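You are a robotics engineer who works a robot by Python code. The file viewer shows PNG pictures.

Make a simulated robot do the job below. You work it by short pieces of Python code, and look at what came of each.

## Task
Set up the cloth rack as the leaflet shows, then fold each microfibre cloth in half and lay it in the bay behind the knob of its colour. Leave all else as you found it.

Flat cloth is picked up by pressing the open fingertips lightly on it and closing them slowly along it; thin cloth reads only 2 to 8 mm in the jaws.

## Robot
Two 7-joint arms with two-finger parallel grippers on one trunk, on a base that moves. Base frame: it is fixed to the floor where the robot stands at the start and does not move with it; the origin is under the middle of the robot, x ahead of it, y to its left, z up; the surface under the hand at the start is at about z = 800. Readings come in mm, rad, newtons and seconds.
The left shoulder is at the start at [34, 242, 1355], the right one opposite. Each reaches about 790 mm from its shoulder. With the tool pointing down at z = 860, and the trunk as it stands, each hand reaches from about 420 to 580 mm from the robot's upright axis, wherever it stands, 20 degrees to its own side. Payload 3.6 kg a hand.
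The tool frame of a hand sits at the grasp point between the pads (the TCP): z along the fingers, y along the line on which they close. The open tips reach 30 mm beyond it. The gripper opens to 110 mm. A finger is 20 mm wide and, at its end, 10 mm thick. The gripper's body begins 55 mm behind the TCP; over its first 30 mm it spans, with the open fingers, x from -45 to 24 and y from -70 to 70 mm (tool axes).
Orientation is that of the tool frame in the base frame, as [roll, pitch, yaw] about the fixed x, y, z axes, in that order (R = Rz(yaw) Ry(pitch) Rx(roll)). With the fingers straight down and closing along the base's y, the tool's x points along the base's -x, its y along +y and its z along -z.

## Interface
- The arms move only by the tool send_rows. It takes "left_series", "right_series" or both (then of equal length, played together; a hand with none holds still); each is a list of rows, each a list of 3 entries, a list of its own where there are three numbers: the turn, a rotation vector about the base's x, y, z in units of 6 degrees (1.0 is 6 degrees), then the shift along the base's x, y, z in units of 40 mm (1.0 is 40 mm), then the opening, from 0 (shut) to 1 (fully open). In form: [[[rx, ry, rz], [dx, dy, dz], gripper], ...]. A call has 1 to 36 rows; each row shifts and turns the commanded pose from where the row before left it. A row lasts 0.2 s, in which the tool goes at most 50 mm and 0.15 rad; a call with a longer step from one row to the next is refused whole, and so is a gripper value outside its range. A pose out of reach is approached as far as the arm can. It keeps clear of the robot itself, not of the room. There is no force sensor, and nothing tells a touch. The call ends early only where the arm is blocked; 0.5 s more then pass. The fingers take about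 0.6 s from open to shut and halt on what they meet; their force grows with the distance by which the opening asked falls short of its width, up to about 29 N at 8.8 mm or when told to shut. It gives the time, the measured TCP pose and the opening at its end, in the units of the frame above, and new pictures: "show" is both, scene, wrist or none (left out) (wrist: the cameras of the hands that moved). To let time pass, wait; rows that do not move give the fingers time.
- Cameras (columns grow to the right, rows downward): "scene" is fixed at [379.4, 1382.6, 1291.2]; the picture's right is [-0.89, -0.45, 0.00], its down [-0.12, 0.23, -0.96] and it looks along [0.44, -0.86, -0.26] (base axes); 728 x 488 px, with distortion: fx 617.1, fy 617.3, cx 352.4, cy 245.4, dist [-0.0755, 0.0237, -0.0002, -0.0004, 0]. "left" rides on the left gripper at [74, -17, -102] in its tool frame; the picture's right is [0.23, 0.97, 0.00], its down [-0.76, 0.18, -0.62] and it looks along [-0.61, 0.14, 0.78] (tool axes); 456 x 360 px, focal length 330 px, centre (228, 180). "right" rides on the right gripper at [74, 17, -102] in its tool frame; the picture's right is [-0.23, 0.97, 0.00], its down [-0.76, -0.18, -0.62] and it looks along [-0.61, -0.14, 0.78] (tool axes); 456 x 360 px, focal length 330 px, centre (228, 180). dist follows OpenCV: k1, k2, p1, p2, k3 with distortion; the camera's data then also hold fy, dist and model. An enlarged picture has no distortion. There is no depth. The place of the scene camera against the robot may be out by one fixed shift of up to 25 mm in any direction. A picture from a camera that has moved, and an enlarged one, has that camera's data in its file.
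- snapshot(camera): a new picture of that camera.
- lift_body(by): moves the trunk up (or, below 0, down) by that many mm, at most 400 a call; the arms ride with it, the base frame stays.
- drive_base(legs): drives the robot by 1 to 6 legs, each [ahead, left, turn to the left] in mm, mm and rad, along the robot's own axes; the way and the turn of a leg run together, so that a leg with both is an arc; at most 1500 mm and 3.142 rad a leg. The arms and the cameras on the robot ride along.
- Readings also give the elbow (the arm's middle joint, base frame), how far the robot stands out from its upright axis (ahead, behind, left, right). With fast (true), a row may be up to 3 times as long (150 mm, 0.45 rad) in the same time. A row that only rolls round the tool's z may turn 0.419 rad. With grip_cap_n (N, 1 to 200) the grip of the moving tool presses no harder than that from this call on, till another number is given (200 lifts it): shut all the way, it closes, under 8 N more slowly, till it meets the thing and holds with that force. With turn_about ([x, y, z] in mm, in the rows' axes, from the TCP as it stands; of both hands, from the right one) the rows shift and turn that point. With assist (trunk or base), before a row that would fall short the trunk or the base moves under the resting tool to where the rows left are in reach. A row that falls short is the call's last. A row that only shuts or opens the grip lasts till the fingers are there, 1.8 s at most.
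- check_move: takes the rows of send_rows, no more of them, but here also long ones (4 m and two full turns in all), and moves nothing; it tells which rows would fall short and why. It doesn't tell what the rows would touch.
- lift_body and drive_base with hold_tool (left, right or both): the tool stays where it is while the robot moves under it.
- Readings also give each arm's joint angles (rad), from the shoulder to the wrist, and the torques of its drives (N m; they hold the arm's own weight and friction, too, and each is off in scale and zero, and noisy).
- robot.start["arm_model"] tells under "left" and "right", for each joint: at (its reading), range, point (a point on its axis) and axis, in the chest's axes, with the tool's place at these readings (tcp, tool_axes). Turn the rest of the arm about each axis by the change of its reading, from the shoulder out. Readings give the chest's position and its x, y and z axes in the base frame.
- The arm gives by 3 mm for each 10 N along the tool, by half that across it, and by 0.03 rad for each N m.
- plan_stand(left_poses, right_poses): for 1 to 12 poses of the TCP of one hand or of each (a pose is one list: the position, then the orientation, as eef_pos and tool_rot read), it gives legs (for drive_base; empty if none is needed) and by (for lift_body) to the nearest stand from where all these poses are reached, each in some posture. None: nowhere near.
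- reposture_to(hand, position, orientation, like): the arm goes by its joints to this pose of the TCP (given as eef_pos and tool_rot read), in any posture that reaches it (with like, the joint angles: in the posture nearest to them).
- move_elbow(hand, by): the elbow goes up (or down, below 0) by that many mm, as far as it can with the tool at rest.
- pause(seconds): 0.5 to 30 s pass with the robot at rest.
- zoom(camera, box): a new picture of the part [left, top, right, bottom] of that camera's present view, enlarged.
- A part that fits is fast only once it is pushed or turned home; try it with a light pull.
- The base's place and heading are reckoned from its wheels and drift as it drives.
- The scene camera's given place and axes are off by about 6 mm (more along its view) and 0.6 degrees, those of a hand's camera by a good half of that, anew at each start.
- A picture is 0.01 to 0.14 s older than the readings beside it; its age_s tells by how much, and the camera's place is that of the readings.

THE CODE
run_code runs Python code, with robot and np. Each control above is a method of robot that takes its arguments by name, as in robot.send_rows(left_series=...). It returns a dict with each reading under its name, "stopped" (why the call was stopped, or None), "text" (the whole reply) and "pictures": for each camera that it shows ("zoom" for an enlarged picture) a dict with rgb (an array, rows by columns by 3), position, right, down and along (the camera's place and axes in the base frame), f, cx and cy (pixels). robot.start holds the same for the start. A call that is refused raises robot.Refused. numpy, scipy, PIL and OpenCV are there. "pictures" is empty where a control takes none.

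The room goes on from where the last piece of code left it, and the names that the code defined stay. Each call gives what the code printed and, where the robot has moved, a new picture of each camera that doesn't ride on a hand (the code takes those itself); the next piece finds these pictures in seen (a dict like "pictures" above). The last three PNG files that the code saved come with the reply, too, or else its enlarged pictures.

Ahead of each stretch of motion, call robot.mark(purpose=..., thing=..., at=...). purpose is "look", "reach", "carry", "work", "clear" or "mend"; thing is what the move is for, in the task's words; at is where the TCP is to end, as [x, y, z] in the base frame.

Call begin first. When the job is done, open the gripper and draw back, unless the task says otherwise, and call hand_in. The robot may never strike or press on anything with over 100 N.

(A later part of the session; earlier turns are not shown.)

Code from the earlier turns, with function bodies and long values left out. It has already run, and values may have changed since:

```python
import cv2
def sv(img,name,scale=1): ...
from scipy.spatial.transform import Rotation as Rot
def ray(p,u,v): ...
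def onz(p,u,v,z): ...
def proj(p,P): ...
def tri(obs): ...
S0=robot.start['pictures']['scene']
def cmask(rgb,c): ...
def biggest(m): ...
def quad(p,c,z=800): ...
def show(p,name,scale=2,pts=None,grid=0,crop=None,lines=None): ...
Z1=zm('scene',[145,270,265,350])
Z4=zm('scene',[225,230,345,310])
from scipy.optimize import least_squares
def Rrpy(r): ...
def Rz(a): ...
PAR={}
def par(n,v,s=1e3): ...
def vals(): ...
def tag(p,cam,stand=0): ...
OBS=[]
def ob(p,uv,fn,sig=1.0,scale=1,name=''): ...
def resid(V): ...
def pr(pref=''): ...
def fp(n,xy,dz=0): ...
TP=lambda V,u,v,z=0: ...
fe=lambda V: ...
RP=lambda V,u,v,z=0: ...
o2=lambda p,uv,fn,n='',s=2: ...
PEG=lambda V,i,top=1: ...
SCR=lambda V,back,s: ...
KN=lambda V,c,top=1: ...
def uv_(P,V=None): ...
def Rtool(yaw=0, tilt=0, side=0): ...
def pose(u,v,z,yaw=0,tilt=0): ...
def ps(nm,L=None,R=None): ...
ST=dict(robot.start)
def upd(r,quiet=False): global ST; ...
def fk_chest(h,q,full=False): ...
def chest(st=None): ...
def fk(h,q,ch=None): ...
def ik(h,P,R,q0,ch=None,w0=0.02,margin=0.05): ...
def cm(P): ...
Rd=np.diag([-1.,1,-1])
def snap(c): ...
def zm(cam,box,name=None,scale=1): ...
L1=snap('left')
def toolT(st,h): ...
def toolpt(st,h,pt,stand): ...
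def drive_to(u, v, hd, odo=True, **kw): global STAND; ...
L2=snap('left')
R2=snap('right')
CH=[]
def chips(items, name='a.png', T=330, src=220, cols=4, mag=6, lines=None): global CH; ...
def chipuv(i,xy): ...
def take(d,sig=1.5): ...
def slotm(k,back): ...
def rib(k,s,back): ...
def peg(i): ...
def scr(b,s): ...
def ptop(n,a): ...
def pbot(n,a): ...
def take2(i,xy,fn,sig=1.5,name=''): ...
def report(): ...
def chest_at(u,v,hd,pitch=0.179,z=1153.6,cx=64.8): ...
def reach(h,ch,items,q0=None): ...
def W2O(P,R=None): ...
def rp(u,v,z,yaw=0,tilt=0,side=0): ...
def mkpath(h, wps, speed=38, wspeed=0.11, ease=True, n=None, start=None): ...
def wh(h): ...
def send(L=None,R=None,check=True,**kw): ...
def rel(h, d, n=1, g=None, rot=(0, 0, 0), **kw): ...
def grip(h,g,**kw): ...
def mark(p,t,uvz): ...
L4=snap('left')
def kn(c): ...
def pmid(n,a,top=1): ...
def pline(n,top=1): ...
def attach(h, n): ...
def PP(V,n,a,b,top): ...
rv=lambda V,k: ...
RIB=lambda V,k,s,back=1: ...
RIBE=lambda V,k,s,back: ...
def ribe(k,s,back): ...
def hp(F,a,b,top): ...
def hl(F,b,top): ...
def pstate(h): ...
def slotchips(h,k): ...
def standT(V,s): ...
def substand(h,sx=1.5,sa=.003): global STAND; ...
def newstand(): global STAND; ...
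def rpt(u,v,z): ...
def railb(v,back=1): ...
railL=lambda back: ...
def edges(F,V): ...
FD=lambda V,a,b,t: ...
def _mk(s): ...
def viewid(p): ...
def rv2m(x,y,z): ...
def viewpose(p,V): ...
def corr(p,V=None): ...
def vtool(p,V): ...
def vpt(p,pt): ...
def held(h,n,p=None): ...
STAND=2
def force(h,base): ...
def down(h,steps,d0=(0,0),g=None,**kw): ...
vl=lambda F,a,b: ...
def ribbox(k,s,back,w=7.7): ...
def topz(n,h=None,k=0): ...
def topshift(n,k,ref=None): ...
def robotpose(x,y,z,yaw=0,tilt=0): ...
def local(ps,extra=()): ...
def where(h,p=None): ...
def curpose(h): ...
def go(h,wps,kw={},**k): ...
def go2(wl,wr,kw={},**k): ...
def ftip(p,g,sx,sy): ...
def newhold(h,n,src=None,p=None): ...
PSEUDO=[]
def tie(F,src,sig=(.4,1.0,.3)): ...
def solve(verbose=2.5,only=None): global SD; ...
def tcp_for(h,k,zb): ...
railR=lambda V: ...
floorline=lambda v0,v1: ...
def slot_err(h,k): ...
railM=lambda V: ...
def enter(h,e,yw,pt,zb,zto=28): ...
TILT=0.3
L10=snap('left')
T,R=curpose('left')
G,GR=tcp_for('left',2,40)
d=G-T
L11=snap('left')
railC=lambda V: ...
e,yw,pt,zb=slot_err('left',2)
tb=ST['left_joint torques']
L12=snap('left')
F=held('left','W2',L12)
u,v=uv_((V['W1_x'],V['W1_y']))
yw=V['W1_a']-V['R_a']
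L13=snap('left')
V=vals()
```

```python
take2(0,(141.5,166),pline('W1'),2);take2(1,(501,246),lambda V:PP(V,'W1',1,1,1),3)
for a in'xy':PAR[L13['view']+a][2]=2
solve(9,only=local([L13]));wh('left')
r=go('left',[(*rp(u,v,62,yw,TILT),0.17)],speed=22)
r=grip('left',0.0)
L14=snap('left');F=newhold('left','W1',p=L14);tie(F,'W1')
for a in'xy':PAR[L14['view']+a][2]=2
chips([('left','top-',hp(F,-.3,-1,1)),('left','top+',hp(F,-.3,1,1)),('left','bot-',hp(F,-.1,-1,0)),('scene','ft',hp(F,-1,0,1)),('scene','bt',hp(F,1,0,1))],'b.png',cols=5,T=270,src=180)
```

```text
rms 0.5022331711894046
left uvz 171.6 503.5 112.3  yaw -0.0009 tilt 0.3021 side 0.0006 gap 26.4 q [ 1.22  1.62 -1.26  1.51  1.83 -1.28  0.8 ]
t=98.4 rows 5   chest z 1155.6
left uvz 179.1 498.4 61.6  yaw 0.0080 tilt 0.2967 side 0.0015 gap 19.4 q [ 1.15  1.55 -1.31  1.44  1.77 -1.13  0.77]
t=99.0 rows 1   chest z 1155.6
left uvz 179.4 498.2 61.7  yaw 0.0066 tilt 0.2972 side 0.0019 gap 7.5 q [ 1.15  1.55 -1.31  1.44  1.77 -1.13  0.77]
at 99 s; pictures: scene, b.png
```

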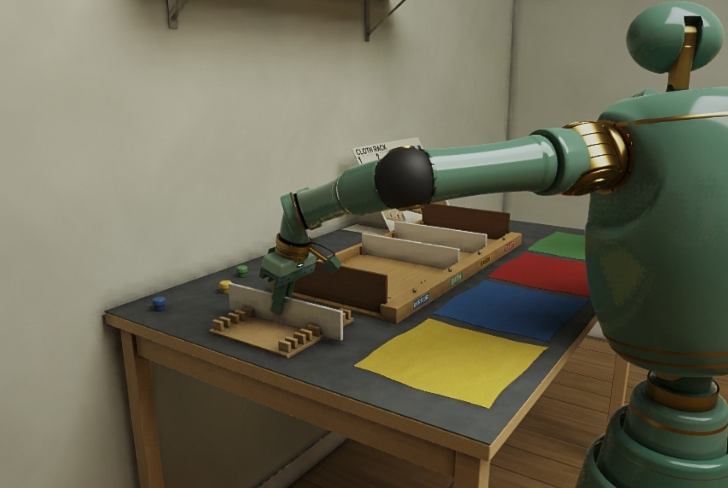

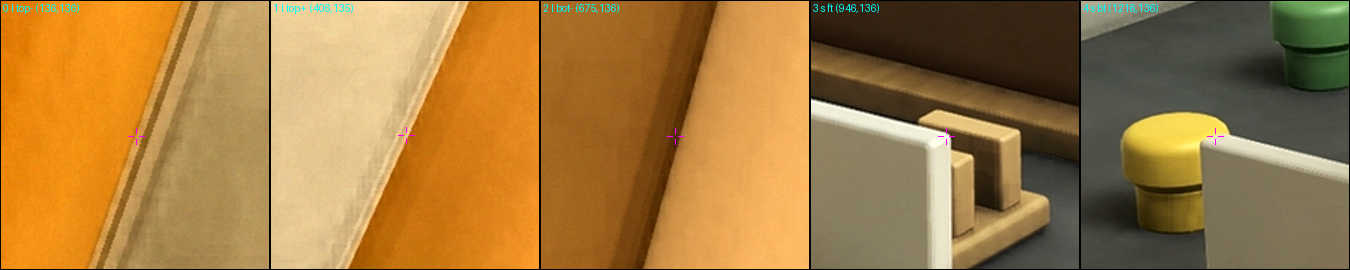

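```python
take2(0,(136,136),hl(F,-1,1),4);take2(1,(411,136),hl(F,1,1),3);take2(2,(678,135),hl(F,-1,0),2);take2(3,(940,140),hp(F,-1,0,1));take2(4,(1212,139),hp(F,1,0,1))
solve(2.3,only=local([L14],['HW1']));pr('HW1');pstate('left')
T,R=curpose('left');G,GR=tcp_for('left',1,40)
robot.mark(purpose='carry',thing='white divider',at=[float(x) for x in tcp_for('left',1,8)[0]])
d=G-T;d[2]=0
r=go('left',[(T+[0,0,35],R,0,22),(T+d*.05+[0,0,68],R,0),(T+d*.3+[0,0,102],GR,0),(T+d*.6+[0,0,102],GR,0),(T+d*.95+[0,0,58],GR,0),(G,GR,0,25)],speed=38)
pstate('left');L15=snap('left');F=held('left','W1',L15)
chips([('left','rib0-',ribe(0,-1,1)),('left','rib2+',ribe(2,1,1)),('left','scrBL',scr(1,1)),('left','railback',railb(290)),('left','railback',railb(70)),('scene','fb',hp(F,-1,0,0)),('scene','ft',hp(F,-1,0,1)),('scene','bt',hp(F,1,0,1))],'b.png')
show(corr(L15),'a.png',2)
```

```text
rms 0.4998388363291461
HW1_x=16.0±1.4; HW1_z=50.3±0.7; HW1_y=0.02944±0.12; HW1_p=-2.8±0.0; HW1_r=0.0003434±0.0017; HW1_w=-0.0008207±0.0014
panel bottom front [ 35.02 499.24   8.74] back [322.56 500.91   8.71]
t=102.6 rows 14   chest z 1153.9
left uvz 180.5 170.2 92.9  yaw -0.0011 tilt 0.2987 side 0.0021 gap 7.5 q [ 1.42  0.9  -1.32  1.52  1.61 -1.7   1.66]
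panel bottom front [ 36.25 170.54  39.96] back [323.79 170.17  40.39]
at 103 s; pictures: scene, b.png, a.png
```

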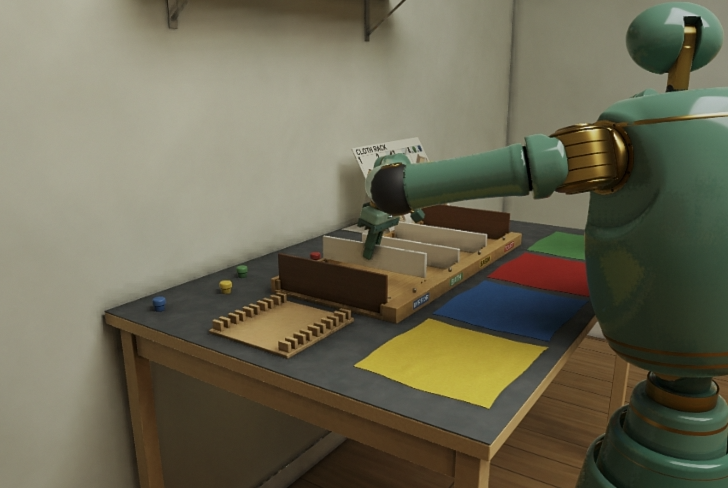

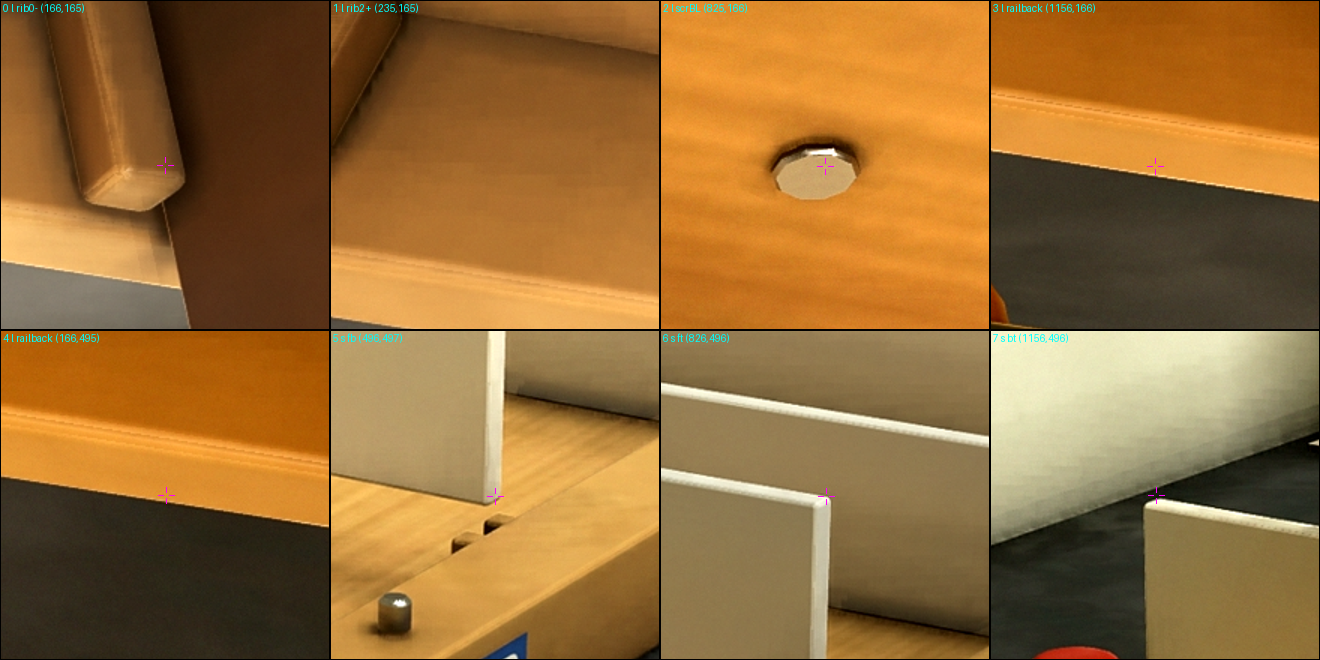

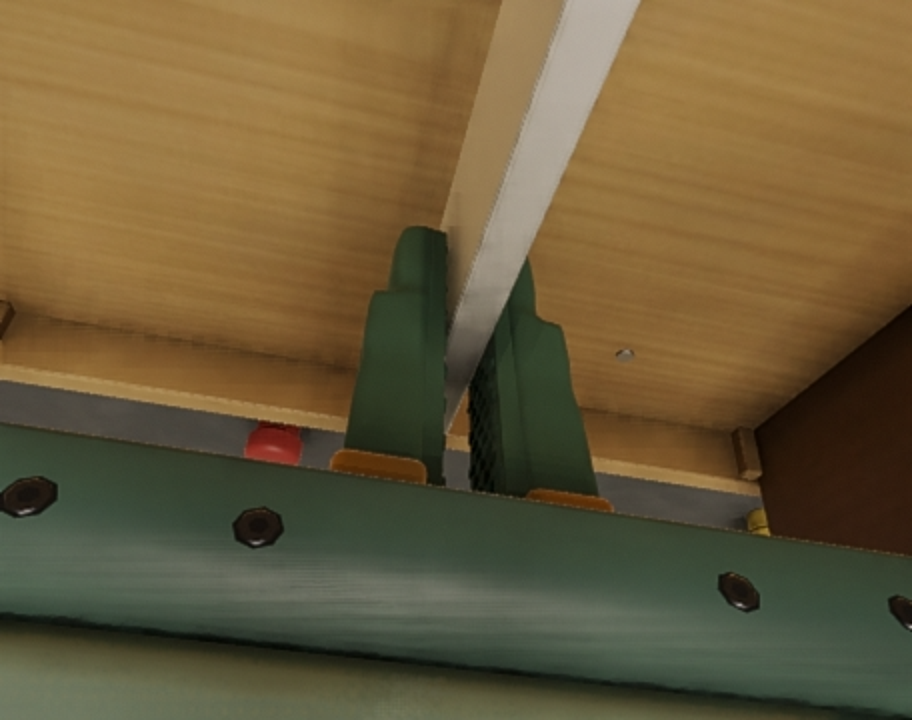

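```python
take({0:(155,173),2:(816,176),5:(494,501),6:(822,502),7:(1153,502)})
railC=lambda V:(RP(V,V['R_ub']+V['R_tb'],0,V['R_hr']),RP(V,V['R_ub']+V['R_tb'],330,V['R_hr']))
take2(3,(1156,176),railC,2);take2(4,(166,502),railC,2)
take2(1,(405,16),lambda V:RP(V,V['R_ub'],V['R_rv']+4,V['R_hf']),4)
for a in'xy':PAR[L15['view']+a][2]=2
solve(2.3,only=local([L15],['HW1']));pr(L15['view'])
e,yw,pt,zb=slot_err('left',1)
tb=ST['left_joint torques']
robot.mark(purpose='work',thing='white divider',at=[float(x) for x in tcp_for('left',1,8)[0]])
r=enter('left',e,yw,pt,zb,27.5);force('left',tb)
L16=snap('left');F=held('left','W1',L16);pstate('left')
chips([('scene','fb',hp(F,-1,0,0)),('scene','ft',hp(F,-1,0,1)),('scene','bb',hp(F,1,1,0)),('scene','bt',hp(F,1,0,1))],'b.png')
```

```text
rms 0.5018327357649993
v45_x=0.361±0.34; v45_y=1.0±0.4; v45_z=-1.1±0.3; v45_p=-0.0003486±0.00094; v45_q=0.00015±0.00098; v45_r=0.001042±0.0011
panel bottom front [ 36.47 171.52  38.89] back [324.01 171.47  39.22]
need du,dv [-1.39  0.51] yaw 0.0002 tilt -0.0012 z 39.05524621076182
t=103.9 rows 5   chest z 1153.9
left uvz 178.0 170.9 82.3  yaw 0.0006 tilt 0.3001 side 0.0011 gap 7.5 q [ 1.4   0.9  -1.32  1.52  1.59 -1.68  1.65]
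   push (u,v,z) N [-0.1  0.6 -1.3] dtau [-1.06  0.28 -0.23  0.04  0.01 -0.1   0.02]
panel bottom front [ 33.83 171.03  29.18] back [321.36 171.04  29.93]
at 104 s; pictures: scene, b.png
```

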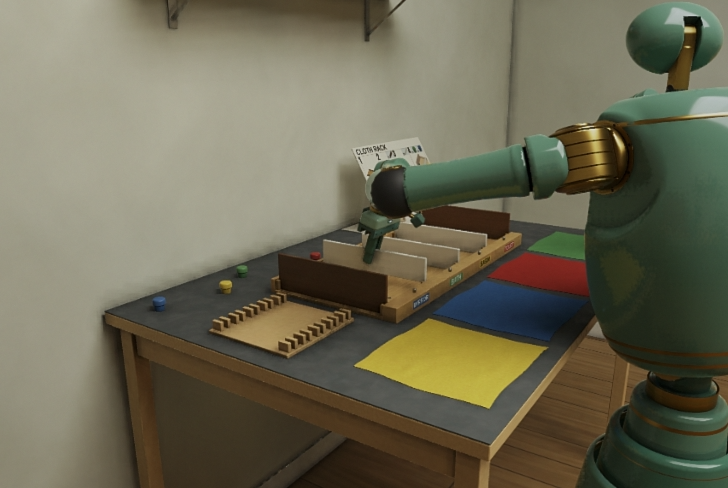

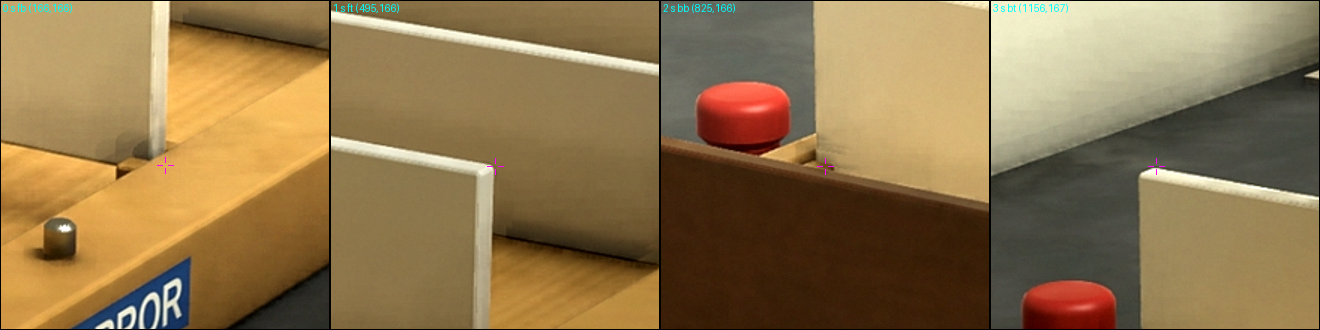

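```python
r=down('left',[6,7,6,4,4,0]);force('left',tb)
r=down('left',[-6])
mark('clear','white divider',(170,175,130))
r=grip('left',0.26)
V=vals()
for p,uv in((L2,(760/2,316/2)),(L2,(910/2,337/2)),(L4,(1030/2.5,0)),(L4,(1138/2.5,24/2.5)),(R2,(0,412/2)),(R2,(85/2,396/2))):
    print('skirting foot',uv_(onz(corr(p),*uv,0)))
c=corr(S0);n=Rz(V['R_a'])[:,0];o0=RP(V,0,0,0)
for uv in((172,28),(367,40),(405,0),(188,0)):
    for uw in((585,) if uv[1]>0 else (450,)):
        o,d=ray(c,*uv);s=(uw-(o-o0)@n)/(d@n);P=o+s*d;print('bracket',uv,uv_(P),P[2])
print('leg foot',uv_(onz(corr(L1),912/3,32/3,0)),uv_(onz(corr(L1),891/3,68/3,0)),uv_(onz(corr(L1),940/3,45/3,0)),'scene cam',uv_(c['position']))
for st_ in[(30,836,-.36),(60,836,-.45)]:
    print(st_)
    reach('right',chest_at(*st_),dict(blue=(462,580,40,-.3,.25),peg0=(17,258,75,-1.0,.25),green=(473,314,40,-.6,.3),peg1=(17,86,75,-1.2,.3),yellow=(421,421,40,-.6,.55),peg2=(17,-86,70,-1.57,.55),red=(396,117,40,-1.0,.4)))
    q,e,er=ik('left',*[chest_at(*st_)[0]*0+np.array([290,470,1040.]),Rd],[.6,1.3,-.7,1.9,2.3,-2.2,1.2],(np.array([64.8,0,1153.6]),Rot.from_euler('y',.179).as_matrix()));print(q,e,fk('left',q,(np.array([64.8,0,1153.6]),Rot.from_euler('y',.179).as_matrix()))[2][3])
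```

```text
t=105.1 rows 6   chest z 1153.6
left uvz 178.2 171.1 62.2  yaw 0.0006 tilt 0.2984 side -0.0033 gap 7.5 q [ 1.35  0.89 -1.32  1.5   1.54 -1.62  1.62]
   push (u,v,z) N [ -1.   1. -11.] dtau [-5.73  0.13 -4.18 -0.87  0.66 -0.08  0.09]
t=105.7 rows 1   chest z 1153.1
left uvz 178.2 171.1 62.3  yaw 0.0004 tilt 0.2985 side -0.0027 gap 7.5 q [ 1.36  0.89 -1.32  1.5   1.54 -1.62  1.63]
t=106.5 rows 1   chest z 1153.3
left uvz 177.5 170.6 60.8  yaw 0.0014 tilt 0.2969 side -0.0025 gap 28.6 q [ 1.35  0.89 -1.32  1.5   1.54 -1.62  1.62]
skirting foot [ 563.27 1201.47]
skirting foot [ 555.28 1552.04]
skirting foot [ 556.86 1211.29]
skirting foot [ 551.76 1356.95]
skirting foot [  546.45 -1691.  ]
skirting foot [  556.14 -1460.05]
bracket (172, 28) [585.   384.08] 1392.917856761728
bracket (367, 40) [ 585.   -422.63] 1395.5842217206105
bracket (405, 0) [ 450.   -436.05] 1513.7102190124854
bracket (188, 0) [450. 450.] 1437.8115763314484
leg foot [-298.08  604.87] [-258.53  600.45] [-297.15  639.27] scene cam [-584.32 1356.45]
(30, 836, -0.36)
blue     dist 414 err 0.0 0.000 [ 1.16  0.46 -1.26  1.83  1.49 -1.98  1.82] elbow [216. 388.] 995
peg0     dist 299 err 0.0 0.000 [ 0.56  2.26 -1.45  2.3   1.11 -0.38  1.33] elbow [-126.  360.] 1315
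green    dist 484 err 0.0 0.000 [ 1.18  0.82 -1.11  1.47  1.45 -1.61  1.32] elbow [139. 313.] 1036
peg1     dist 453 err 0.0 0.000 [ 1.12  1.99 -1.57  1.64  1.85 -0.84  0.76] elbow [-156.  331.] 1209
yellow   dist 364 err 0.0 0.000 [ 1.26  0.92 -1.49  2.04  1.09 -1.61  1.96] elbow [118. 298.] 1053
peg2     dist 580 err 0.0 0.000 [ 1.11  1.53 -1.48  0.75  1.89 -0.8   0.74] elbow [-52. 277.] 1128
red      dist 538 err 0.0 0.000 [ 1.43  1.04 -1.53  1.13  1.54 -1.19  1.18] elbow [ 97. 281.] 1095
[ 1.14  1.99 -0.84  2.23  2.46 -1.88  0.93] 0.00027367274100863795 [   8.22  536.11 1227.26]
(60, 836, -0.45)
blue     dist 407 err 0.0 0.000 [ 1.15  0.39 -1.29  1.86  1.49 -2.01  1.83] elbow [217. 388.] 989
peg0     dist 302 err 0.0 0.000 [ 0.46  2.24 -1.34  2.29  1.11 -0.35  1.3 ] elbow [-120.  364.] 1317
green    dist 479 err 0.0 0.000 [ 1.05  0.69 -0.9   1.5   1.39 -1.77  1.29] elbow [138. 329.] 1001
peg1     dist 455 err 0.0 0.000 [-0.01  0.74  0.98  1.63  1.42 -2.22  0.82] elbow [-90. 387.] 937
yellow   dist 358 err 0.0 0.000 [ 0.38  0.16 -0.24  2.07  0.71 -2.12  1.14] elbow [ 92. 506.] 853
peg2     dist 581 err 0.0 0.000 [ 0.51  1.07  0.42  0.73  0.93 -1.33  0.61] elbow [-27. 299.] 1028
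red      dist 535 err 0.0 0.000 [ 0.87  0.64 -0.23  1.15  1.   -1.73  0.99] elbow [118. 339.] 973
[ 1.14  1.99 -0.84  2.23  2.46 -1.88  0.93] 0.00027367274100863795 [   8.22  536.11 1227.26]
at 106 s; pictures: scene
```

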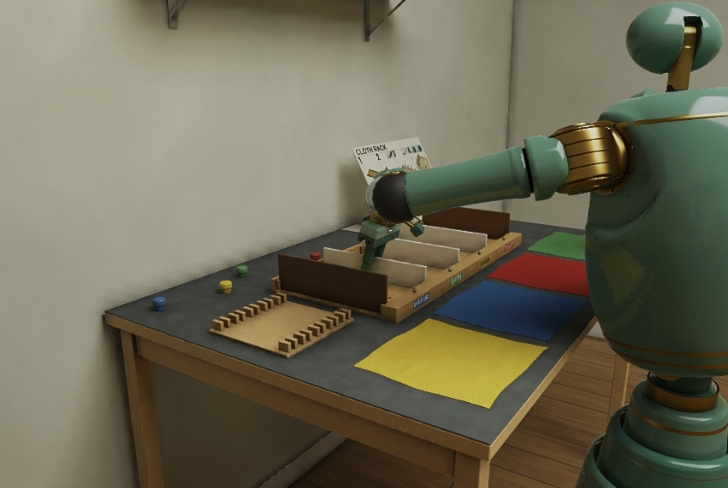

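```python
P,R=robotpose(230,520,1000,0.7,0.0)
robot.mark(purpose='clear',thing='white divider',at=[float(x) for x in P])
r=go('left',[(*rp(168,172,120,0,.3),0.3),(*rp(120,250,175,0,.2),0.4),(P,R,0.5)],speed=42)
upd(r)
chips(topz('W1',k=1)[:2]+topz('W2',k=2)[:2],'b.png')
x,y,th=ST['robot x, y, heading'];print('elbows',[Rz(-th)@(np.array(ST[h+'_elbow'])-[x,y,0]) for h in('left','right')])
```

```text
t=109.8 rows 14   chest z 1155.7
left uvz -59.7 491.7 199.5  yaw 0.1905 tilt 0.0025 side -0.0018 gap 54.6 q [ 1.62  2.15 -1.37  2.24  2.32 -1.94  1.42]
t 109.8 stopped None
left [791.1, 456.8, 996.7] [-3.141, 0.005, -3.079] gap 54.6 q [1.616, 2.155, -1.367, 2.238, 2.318, -1.944, 1.421] elbow [555.9, 625.1, 1176.8]
right [455.7, -368.5, 1018.3] [-3.138, 0.1, 2.509] gap 54.8 q [1.433, 1.197, -1.002, 2.047, 2.332, -2.26, 1.614] elbow [160.1, -378.9, 1124.1]
base [298.5, 173.7, -0.633] chest [350.6, 135.0, 1155.7] [0.7925, -0.5833, -0.178] out [486.0, 305.0, 590.0, 596.0] [-267.0, 496.0]
elbows [array([ -59.5 ,  516.21, 1176.8 ]), array([ 215.31, -527.41, 1124.1 ])]
at 110 s; pictures: scene, b.png
```

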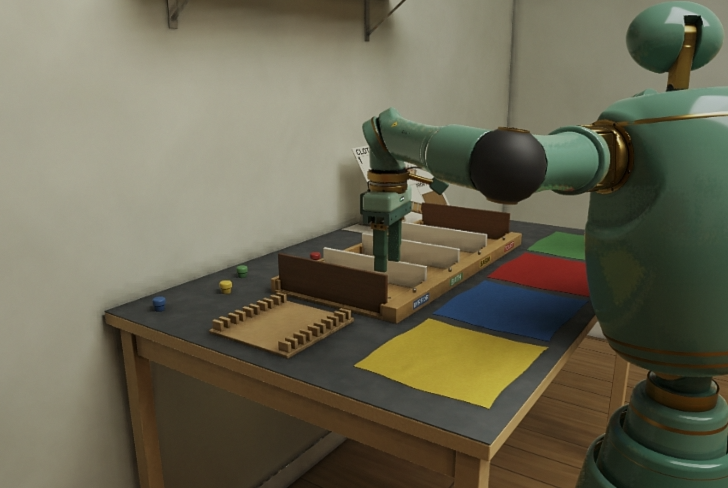

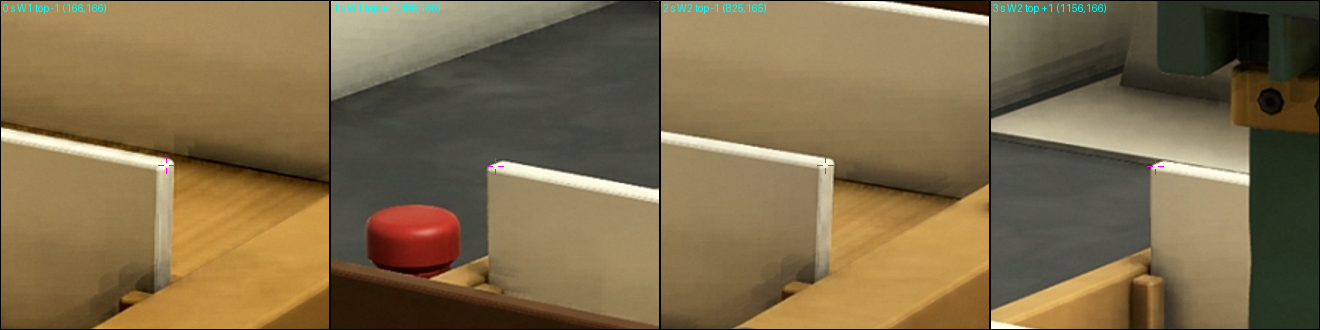

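```python
def drive_path(wps,**kw):
    V=vals();R,t=standT(V,STAND);x,y,th=ST['robot x, y, heading'];legs=[]
    for u,v,hd in wps:
        G=R.T@(RP(V,u,v,0)-t);ga=V['R_a']+hd-np.arctan2(R[1,0],R[0,0])
        d=Rz(-th)@np.array([G[0]-x,G[1]-y,0]);dth=ga-th
        leg=np.linalg.solve(np.array([[np.sin(dth),-(1-np.cos(dth))],[1-np.cos(dth),np.sin(dth)]])/dth,d[:2]) if abs(dth)>1e-4 else d[:2]
        legs.append([float(leg[0]),float(leg[1]),float(dth)]);x,y,th=G[0],G[1],ga
    print(np.array(legs),'goal',x,y,th)
    r=upd(robot.drive_base(legs=legs,**kw));newstand()
    print([l for l in r['text'].split('\n') if any(k in l for k in('bump','reach','short','stop'))]);return r
mark('reach','blue knob',(462,580,38))
r=drive_path([(-680,450,-.62),(-680,780,-.85),(-490,1000,-.85),(-220,1040,-.68),(50,865,-.4)])
for a in'xy':PAR['s%d_'%STAND+a][2]=30
report();wh('left');wh('right')
R13=snap('right');V=vals();show(corr(R13),'a.png',2.5,pts=[f(V) for f in(kn('green'),kn('red'),kn('yellow'),kn('blue'),scr(1,1),ribe(1,1,1),ribe(1,-1,1),ribe(2,1,1))])
```

```text
[[-303.04  164.93   -0.11]
 [-221.78  245.34   -0.23]
 [ -39.88  287.94    0.  ]
 [ 167.27  216.1     0.17]
 [ 322.61  -11.32    0.28]] goal 946.2769157811318 813.1821209498819 -0.5264955569691254
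t 122.4 stopped None
left [1409.2, 1126.8, 998.4] [3.14, -0.003, -2.986] gap 54.6 q [1.607, 2.15, -1.36, 2.236, 2.323, -1.95, 1.428] elbow [1163.0, 1275.3, 1177.0]
right [1152.7, 274.0, 1019.0] [-3.138, 0.099, 2.603] gap 54.8 q [1.433, 1.197, -1.002, 2.047, 2.332, -2.26, 1.614] elbow [863.3, 237.3, 1124.4]
base [943.3, 797.2, -0.543] chest [1001.7, 765.6, 1152.9] [0.8437, -0.5066, -0.1776] out [486.0, 298.0, 591.0, 596.0] [-268.0, 495.0]
[]
DL [231.09 629.66] -0.002; W1 [178.79 500.1 ] 0.001; W2 [178.77 416.16] 0.001; W3 [ 176.54 -391.79] -0.0; DR [ 169.78 -431.79] -0.001; 
table edge u -321.4579698363392 base uv [ 49.06 848.77] hd -0.41650444303087464
left uvz 468.8 1234.2 200.2  yaw 0.2843 tilt -0.0032 side 0.0021 gap 54.6 q [ 1.61  2.15 -1.36  2.24  2.32 -1.95  1.43]
right uvz 322.7 357.1 218.6  yaw -0.4148 tilt 0.0986 side -0.0020 gap 54.8 q [ 1.43  1.2  -1.    2.05  2.33 -2.26  1.61]
at 122 s; pictures: scene, a.png
```

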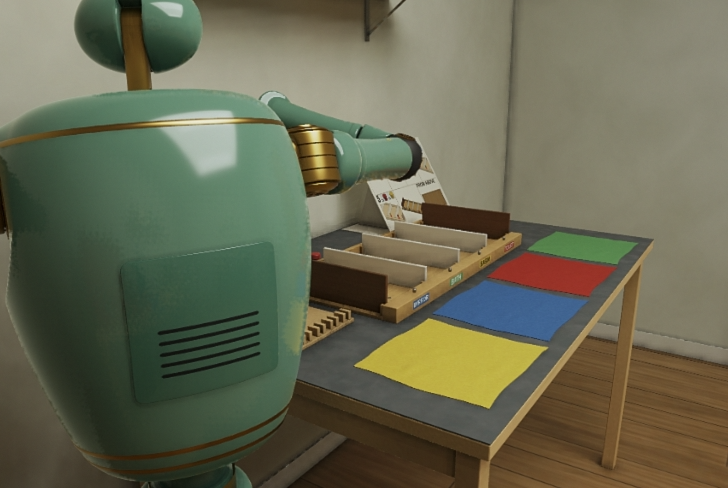

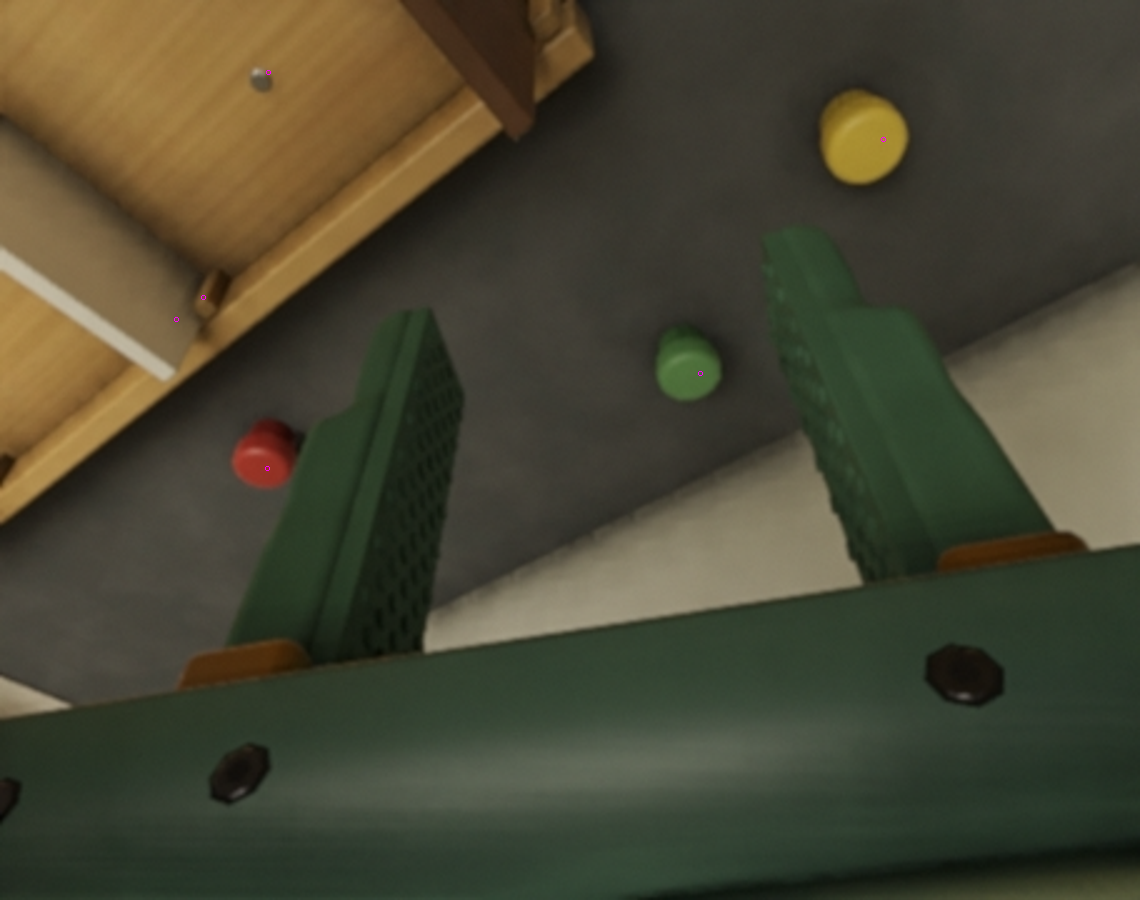

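```python
n0=len(OBS)
for uv,f in(((261,80),scr(1,1)),((689,376),kn('green')),((868,143),kn('yellow')),((263,468),kn('red'))):ob(R13,uv,f,1,2.5)
solve(9,only=local([R13]));del OBS[n0:]
chips([('right','scrBL',scr(1,1)),('right','railcorner',lambda V:RP(V,V['R_ub']+V['R_tb'],V['R_W']/2,V['R_hr'])),('right','rib1+',ribe(1,1,1)),('right','railback',railb(60)),('right','green',kn('green')),('right','yellow',kn('yellow')),('right','red',kn('red')),('right','railback',railb(260))],'b.png',mag=4.5,src=280)
```

```text
rms 0.5038636692003794
at 122 s; pictures: b.png
```

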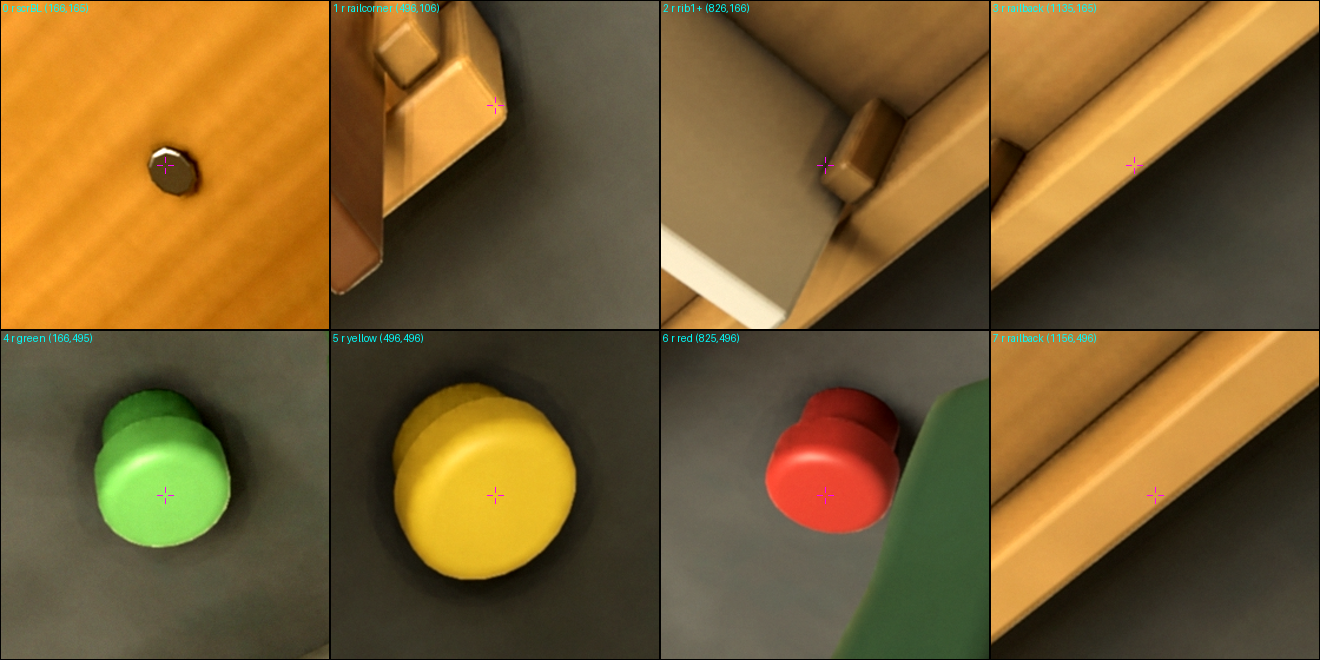

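```python
take({0:(173,172),2:(833,172,2)});take2(1,(508,118),CH[1]['fn'],3)
take2(3,(1140,173),railC,2);take2(7,(1160,507),railC,2)
def kmask(rgb,c):
    h=cv2.cvtColor(cv2.GaussianBlur(np.ascontiguousarray(rgb).astype(np.uint8),(0,0),0.8),cv2.COLOR_RGB2HSV).astype(int)
    H,S,Vv=h[...,0],h[...,1],h[...,2]
    m={'green':(H>42)&(H<68)&(S>100)&(Vv>25),'red':((H<8)|(H>172))&(S>140)&(Vv>25),'blue':(H>98)&(H<122)&(S>90)&(Vv>20),'yellow':(H>20)&(H<32)&(S>185)&(Vv>35)}[c]
    return biggest(cv2.morphologyEx(m.astype(np.uint8),cv2.MORPH_OPEN,np.ones((3,3))))
for n,v,s in(('K_r1',11,2),('K_r2',14,2),('K_h1',12,1),('K_b',2.5,.7)):par(n,v,s)
ANG=np.linspace(0,2*np.pi,48,endpoint=False);CIR=np.c_[np.cos(ANG),np.sin(ANG),0*ANG]
def kpts(V):
    b=V['K_b'];prof=[(V['K_r1'],0),(V['K_r2'],V['K_h1'])]+[(V['K_r2']-b+b*np.cos(a),V['K_h']-b+b*np.sin(a)) for a in(0,.5,1.,1.57)]
    return np.vstack([CIR*r+[0,0,z] for r,z in prof])
def projm(p,P):
    q=P-p['position'];w=q@p['along'];return np.c_[p['cx']+p['f']*(q@p['right'])/w,p['cy']+p['f']*(q@p['down'])/w]
def sil(z,c,posefn,dirs=None,sig=1.5,mask=None):
    m=kmask(z['rgb'],c) if mask is None else mask;ys,xs=np.nonzero(m);Q=np.c_[xs,ys]
    dirs=np.radians(np.arange(0,360,22.5) if dirs is None else np.array(dirs));D=np.c_[np.cos(dirs),np.sin(dirs)];s=(Q@D.T).max(0)+.5
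    if z['cam']!='scene':viewid(z)
    def g(V):
        P,R=posefn(V);return ((projm(corr(z,V),kpts(V)@R.T+P)@D.T).max(0)-s)/sig
    PSEUDO.append(g);return g,m
def kstand(c): return lambda V:(KN(V,c,0),np.eye(3))
def solve(verbose=2.5,only=None):
    global SD
    for o in OBS:
        if o['p']['cam']!='scene':viewid(o['p'])
    names=only or list(PAR);sc=np.array([min(PAR[n][2],10) for n in names]);base=vals()
    def f(x):
        V=dict(base);V.update(zip(names,x*sc))
        return np.concatenate([resid(V).ravel(),[(V[n]-PAR[n][1])/PAR[n][2] for n in names]]+[g(V) for g in PSEUDO])
    r=least_squares(f,np.array([PAR[n][0] for n in names])/sc,loss='soft_l1',f_scale=2.0,x_scale='jac',ftol=1e-5,max_nfev=15)
    for n,x in zip(names,r.x*sc):PAR[n][0]=float(x)
    SD.update(zip(names,np.sqrt(np.diag(np.linalg.pinv(r.jac.T@r.jac)))*sc))
    e=resid(vals());print('rms %.3f'%np.sqrt((e**2).mean()))
    for o,x in zip(OBS,e):
        if np.linalg.norm(x)>verbose:print('  big',o['name'],o['p']['cam'],x*o['sig'])
gs=[]
for i,c in((4,'green'),(5,'yellow'),(6,'red')):
    z=CH[i]['z'];m=kmask(z['rgb'],c);gs.append(sil(z,c,kstand(c),dirs=[a for a in np.arange(0,360,22.5) if not(c=='red' and (a<50 or a>330))],mask=m))
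# the scene pictures of the start show the side outline
def sub(z,box,c):
    m=np.zeros(z['rgb'].shape[:2],np.uint8);x0,y0,x1,y1=box;m[y0:y1,x0:x1]=kmask(z['rgb'][y0:y1,x0:x1],c);return m
gs.append(sil(Z4,'green',kstand('green'),mask=sub(Z4,(50,195,160,310),'green'),sig=1))
gs.append(sil(Z1,'blue',kstand('blue'),dirs=[90,112,135,157,180,202,225,247,270],mask=sub(Z1,(30,140,130,270),'blue'),sig=1))
OBS[:]=[o for o in OBS if not(o['name'] in('green','blue','yellow') and o['p']['cam']=='left')]
solve(2.3,only=local([R13],['K']));pr('K');V=vals()
for g,m in gs:print(g(V).round(1))
for c in('blue','green','yellow','red'):print(c,uv_(KN(V,c)))
report()
```

```text
rms 0.528
  big  scene [ 3.62 -3.08]
K_h=24.5±0.3; Kblue_x=1320.8±0.5; Kblue_y=469.4±0.5; Kyellow_x=1259.1±0.5; Kyellow_y=317.4±0.3; Kgreen_x=1296.3±0.3; Kgreen_y=206.2±0.4; Kred_x=1192.0±0.4; Kred_y=23.7±0.6; K_r1=10.6±0.2; K_r2=13.4±0.1; K_h1=12.1±0.8; K_b=2.1±0.5
[-0.3 -0.1 -0.4 -0.7 -0.1 -0.7 -0.8 -1.2 -0.8 -1.1 -0.8 -1.  -0.4 -0.5 -0.1 -1. ]
[ 0.3  0.4  0.2  0.2  0.7 -0.  -0.3  0.2  0.6 -0.   0.1 -0.  -0.1  0.3  0.8 -0.3]
[-1.3 -1.  -1.1 -0.4 -0.2 -0.1 -0.5 -0.2 -0.5 -0.5 -1.1 -1.3]
[ 1.3  1.9  1.   0.5  0.6  1.2  3.1  2.1 -0.1  0.3  0.1  1.6  4.5  1.5  1.6  1.7]
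[-0.4 -0.7  0.2  0.   1.4  0.6 -0.6 -1.9 -0.3]
blue [464.58 576.41]
green [474.59 312.27]
yellow [423.16 417.66]
red [394.88 117.74]
DL [231.09 629.66] -0.002; W1 [178.79 500.1 ] 0.001; W2 [178.77 416.16] 0.001; W3 [ 176.54 -391.79] -0.0; DR [ 169.78 -431.79] -0.001; 
table edge u -321.4579698363392 base uv [ 47.33 853.63] hd -0.4155721934630221
at 122 s; pictures: none, as the robot has not moved
```

```python
def kgrasp(c,yaw,tilt,up=0,depth=20):
    V=vals();R=Rtool(yaw,tilt);P=KN(V,c,0)+[0,0,18+up]-depth*R[:,2];return W2O(P,R)
def elb(h):
    V=vals();Rs,t=standT(V,STAND);E=Rs@np.array(ST[h+'_elbow'])+t;print('   elbow uvz',uv_(E).round(),round(E[2]-V['zt']))
YAW,TILT=-0.6,0.3
robot.mark(purpose='reach',thing='green knob',at=[float(x) for x in kgrasp('green',YAW,TILT)[0]])
r=go('right',[(*kgrasp('green',YAW+.05,TILT-.05,110,40),0.45),(*kgrasp('green',YAW,TILT,40),0.42)]);elb('right')
R14=snap('right');V=vals()
def kzoom(cam,P,mag=4):
    p=snap(cam);H,W=p['rgb'].shape[:2];u,v=proj(corr(p),P);w,h=W/mag/2,H/mag/2;u=np.clip(u,w,W-w);v=np.clip(v,h,H-h)
    return zm(cam,[int(round(x)) for x in(u-w,v-h,u+w,v+h)])
def kshow(z,posefn,name,scale=2,extra=[]):
    V=vals();P,R=posefn(V);K=kpts(V)@R.T+P
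    show(corr(z),name,scale,lines=[list(K[i*48:(i+1)*48])+[K[i*48]] for i in(0,1,5)]+extra)
z=kzoom('right',KN(V,'green',.5),3);kshow(z,kstand('green'),'a.png')
```

```text
t=125.4 rows 9   chest z 1152.6
right uvz 469.3 314.3 75.8  yaw -0.5976 tilt 0.3041 side -0.0045 gap 46.7 q [ 1.13  0.78 -0.92  1.51  1.49 -1.81  1.3 ]
   elbow uvz [135. 332.] 229
at 125 s; pictures: scene, a.png
```

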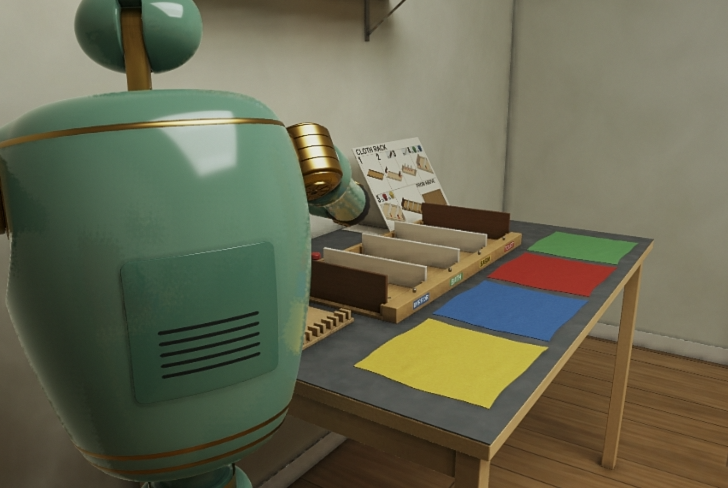

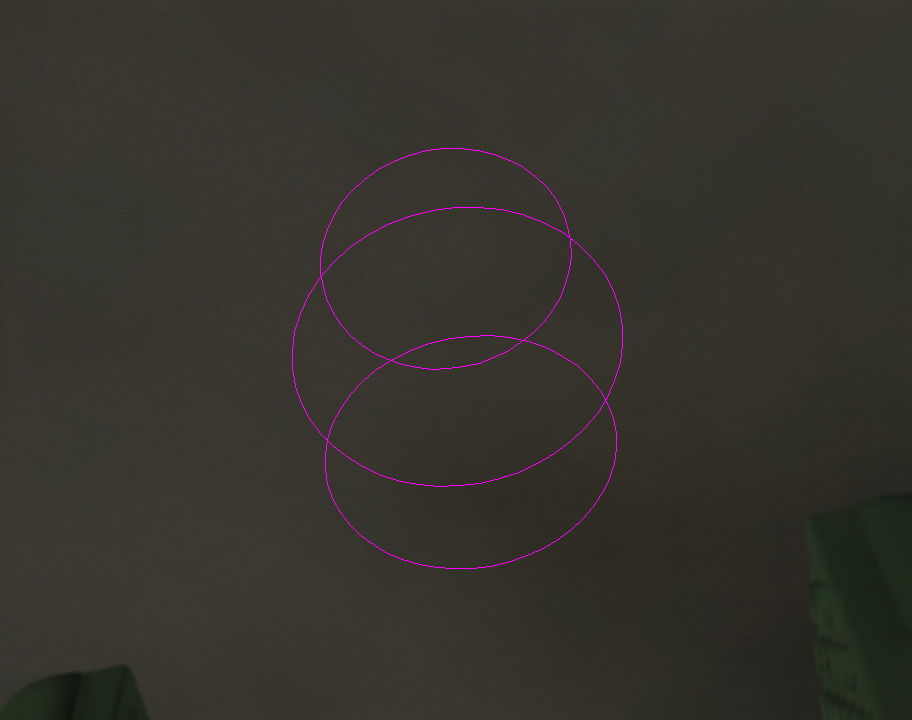

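```python
R14=snap('right');V=vals();show(corr(R14),'a.png',2.5,pts=[KN(V,c) for c in('green','red','yellow')])
print(R14['position'],z['position'],z['f'],z['cx'],z['cy'],R14['age_s'],z['age_s']);print(ST['robot x, y, heading'],ST['right_eef_pos'],np.array(ST['right_joint torques']))
sv(snap('left')['rgb'],'b.png',1.5)
```

```text
[1229.2  288.7  950.2] [1229.2  288.7  950.2] 990.3 204.0 510.0 0.046 0.046
[943.1, 797.3, -0.543] [1293.0, 209.7, 874.7] [17.74  4.67  8.27  1.64 -0.12  0.04 -0.14]
at 125 s; pictures: a.png, b.png
```

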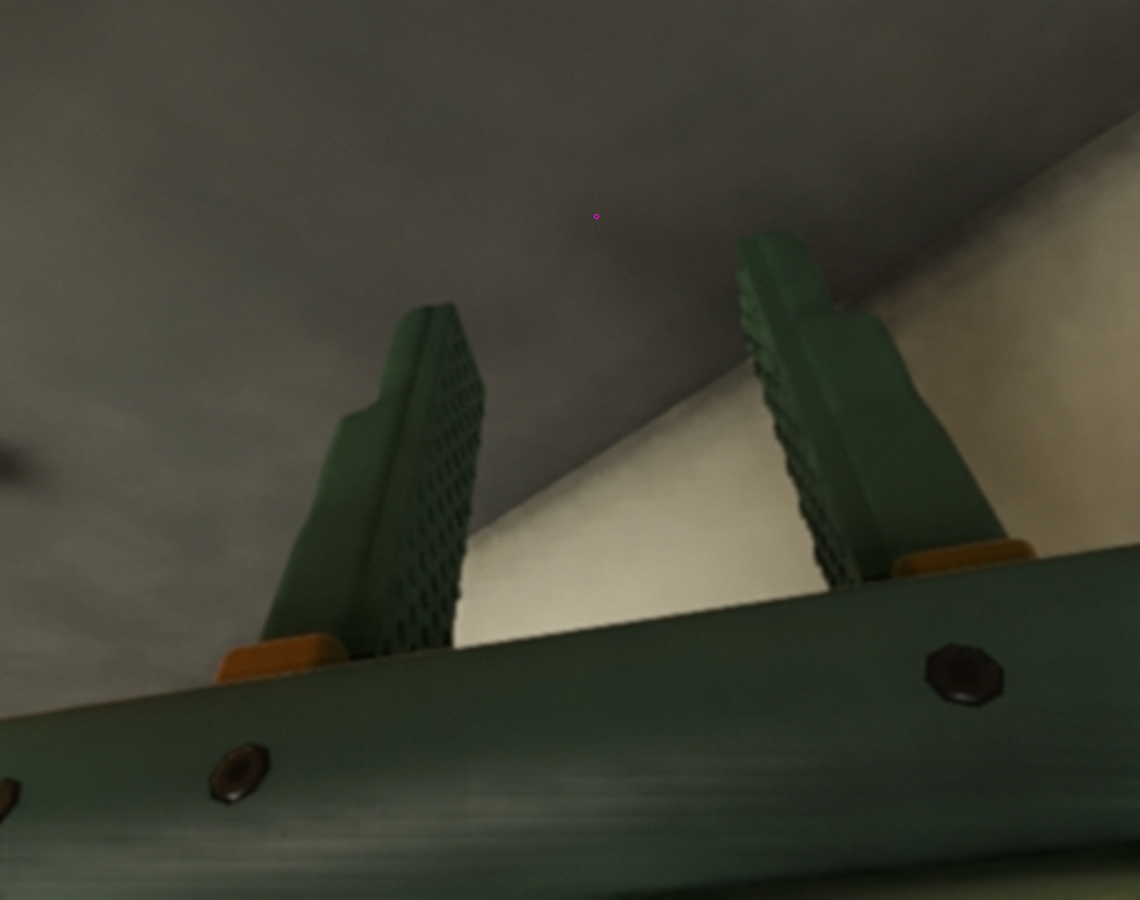

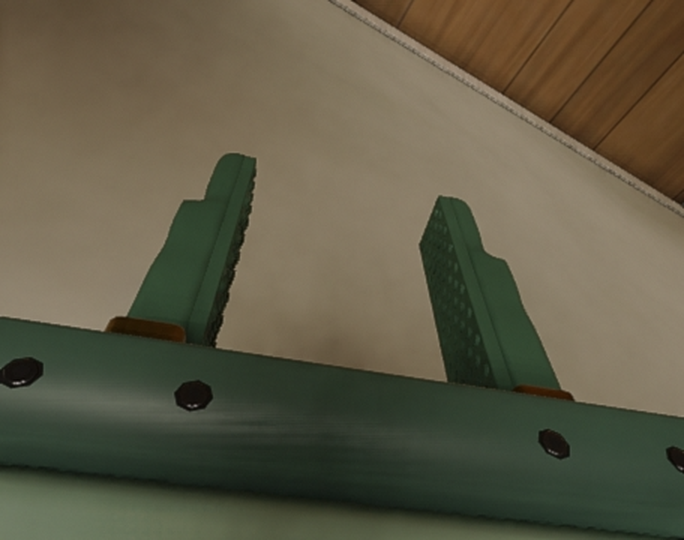

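```python
za=zm('scene',[295,195,455,305]);sv(za['rgb'],'a.png',1.6)
zb=zm('scene',[280,270,580,470]);sv(zb['rgb'],'b.png',1.6)
zc=zm('scene',[440,190,680,350]);sv(zc['rgb'],'c.png',1.6)
c=corr(R14)
for uv in((0,0),(228,0),(455,0),(0,185),(0,280),(455,45),(190,215)):print(uv,uv_(onz(c,*uv,799.4)))
print(r['text'])
```

```text
(0, 0) [381.89 267.4 ]
(228, 0) [453.82 329.9 ]
(455, 0) [532.36 398.13]
(0, 185) [418.21 119.5 ]
(0, 280) [ 473.58 -105.97]
(455, 45) [558.44 390.34]
(190, 215) [560.33 164.33]
clock: 125.4
left_eef_pos: [1409.1, 1126.7, 998.5]
left_tool_rot: [3.139, -0.003, -2.986]
left_finger_gap: 54.6
left_joint angles: [1.607, 2.15, -1.358, 2.236, 2.325, -1.95, 1.428]
left_joint torques: [-0.86, 1.72, 4.89, -1.76, -0.02, 0.07, 0.01]
left_elbow: [1161.9, 1276.4, 1177.3]
right_eef_pos: [1293.0, 209.7, 874.7]
right_tool_rot: [-3.136, 0.301, 2.418]
right_finger_gap: 46.7
right_joint angles: [1.129, 0.778, -0.918, 1.515, 1.489, -1.808, 1.302]
right_joint torques: [17.74, 4.67, 8.27, 1.64, -0.12, 0.04, -0.14]
right_elbow: [964.4, 268.1, 1028.1]
right joints allow a turn about the tool's z of: [1.745, -4.189]
trunk travel left (down, up): [-268.0, 495.0]
robot x, y, heading: [943.1, 797.3, -0.543]
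stands out: [629.0, 298.0, 591.0, 522.0]
chest position: [1001.7, 765.3, 1152.6]
chest axes: [[0.8436, -0.5066, -0.178], [0.5148, 0.8573, -0.0001], [0.1527, -0.0916, 0.984]]
at 125 s; pictures: a.png, b.png, c.png
```

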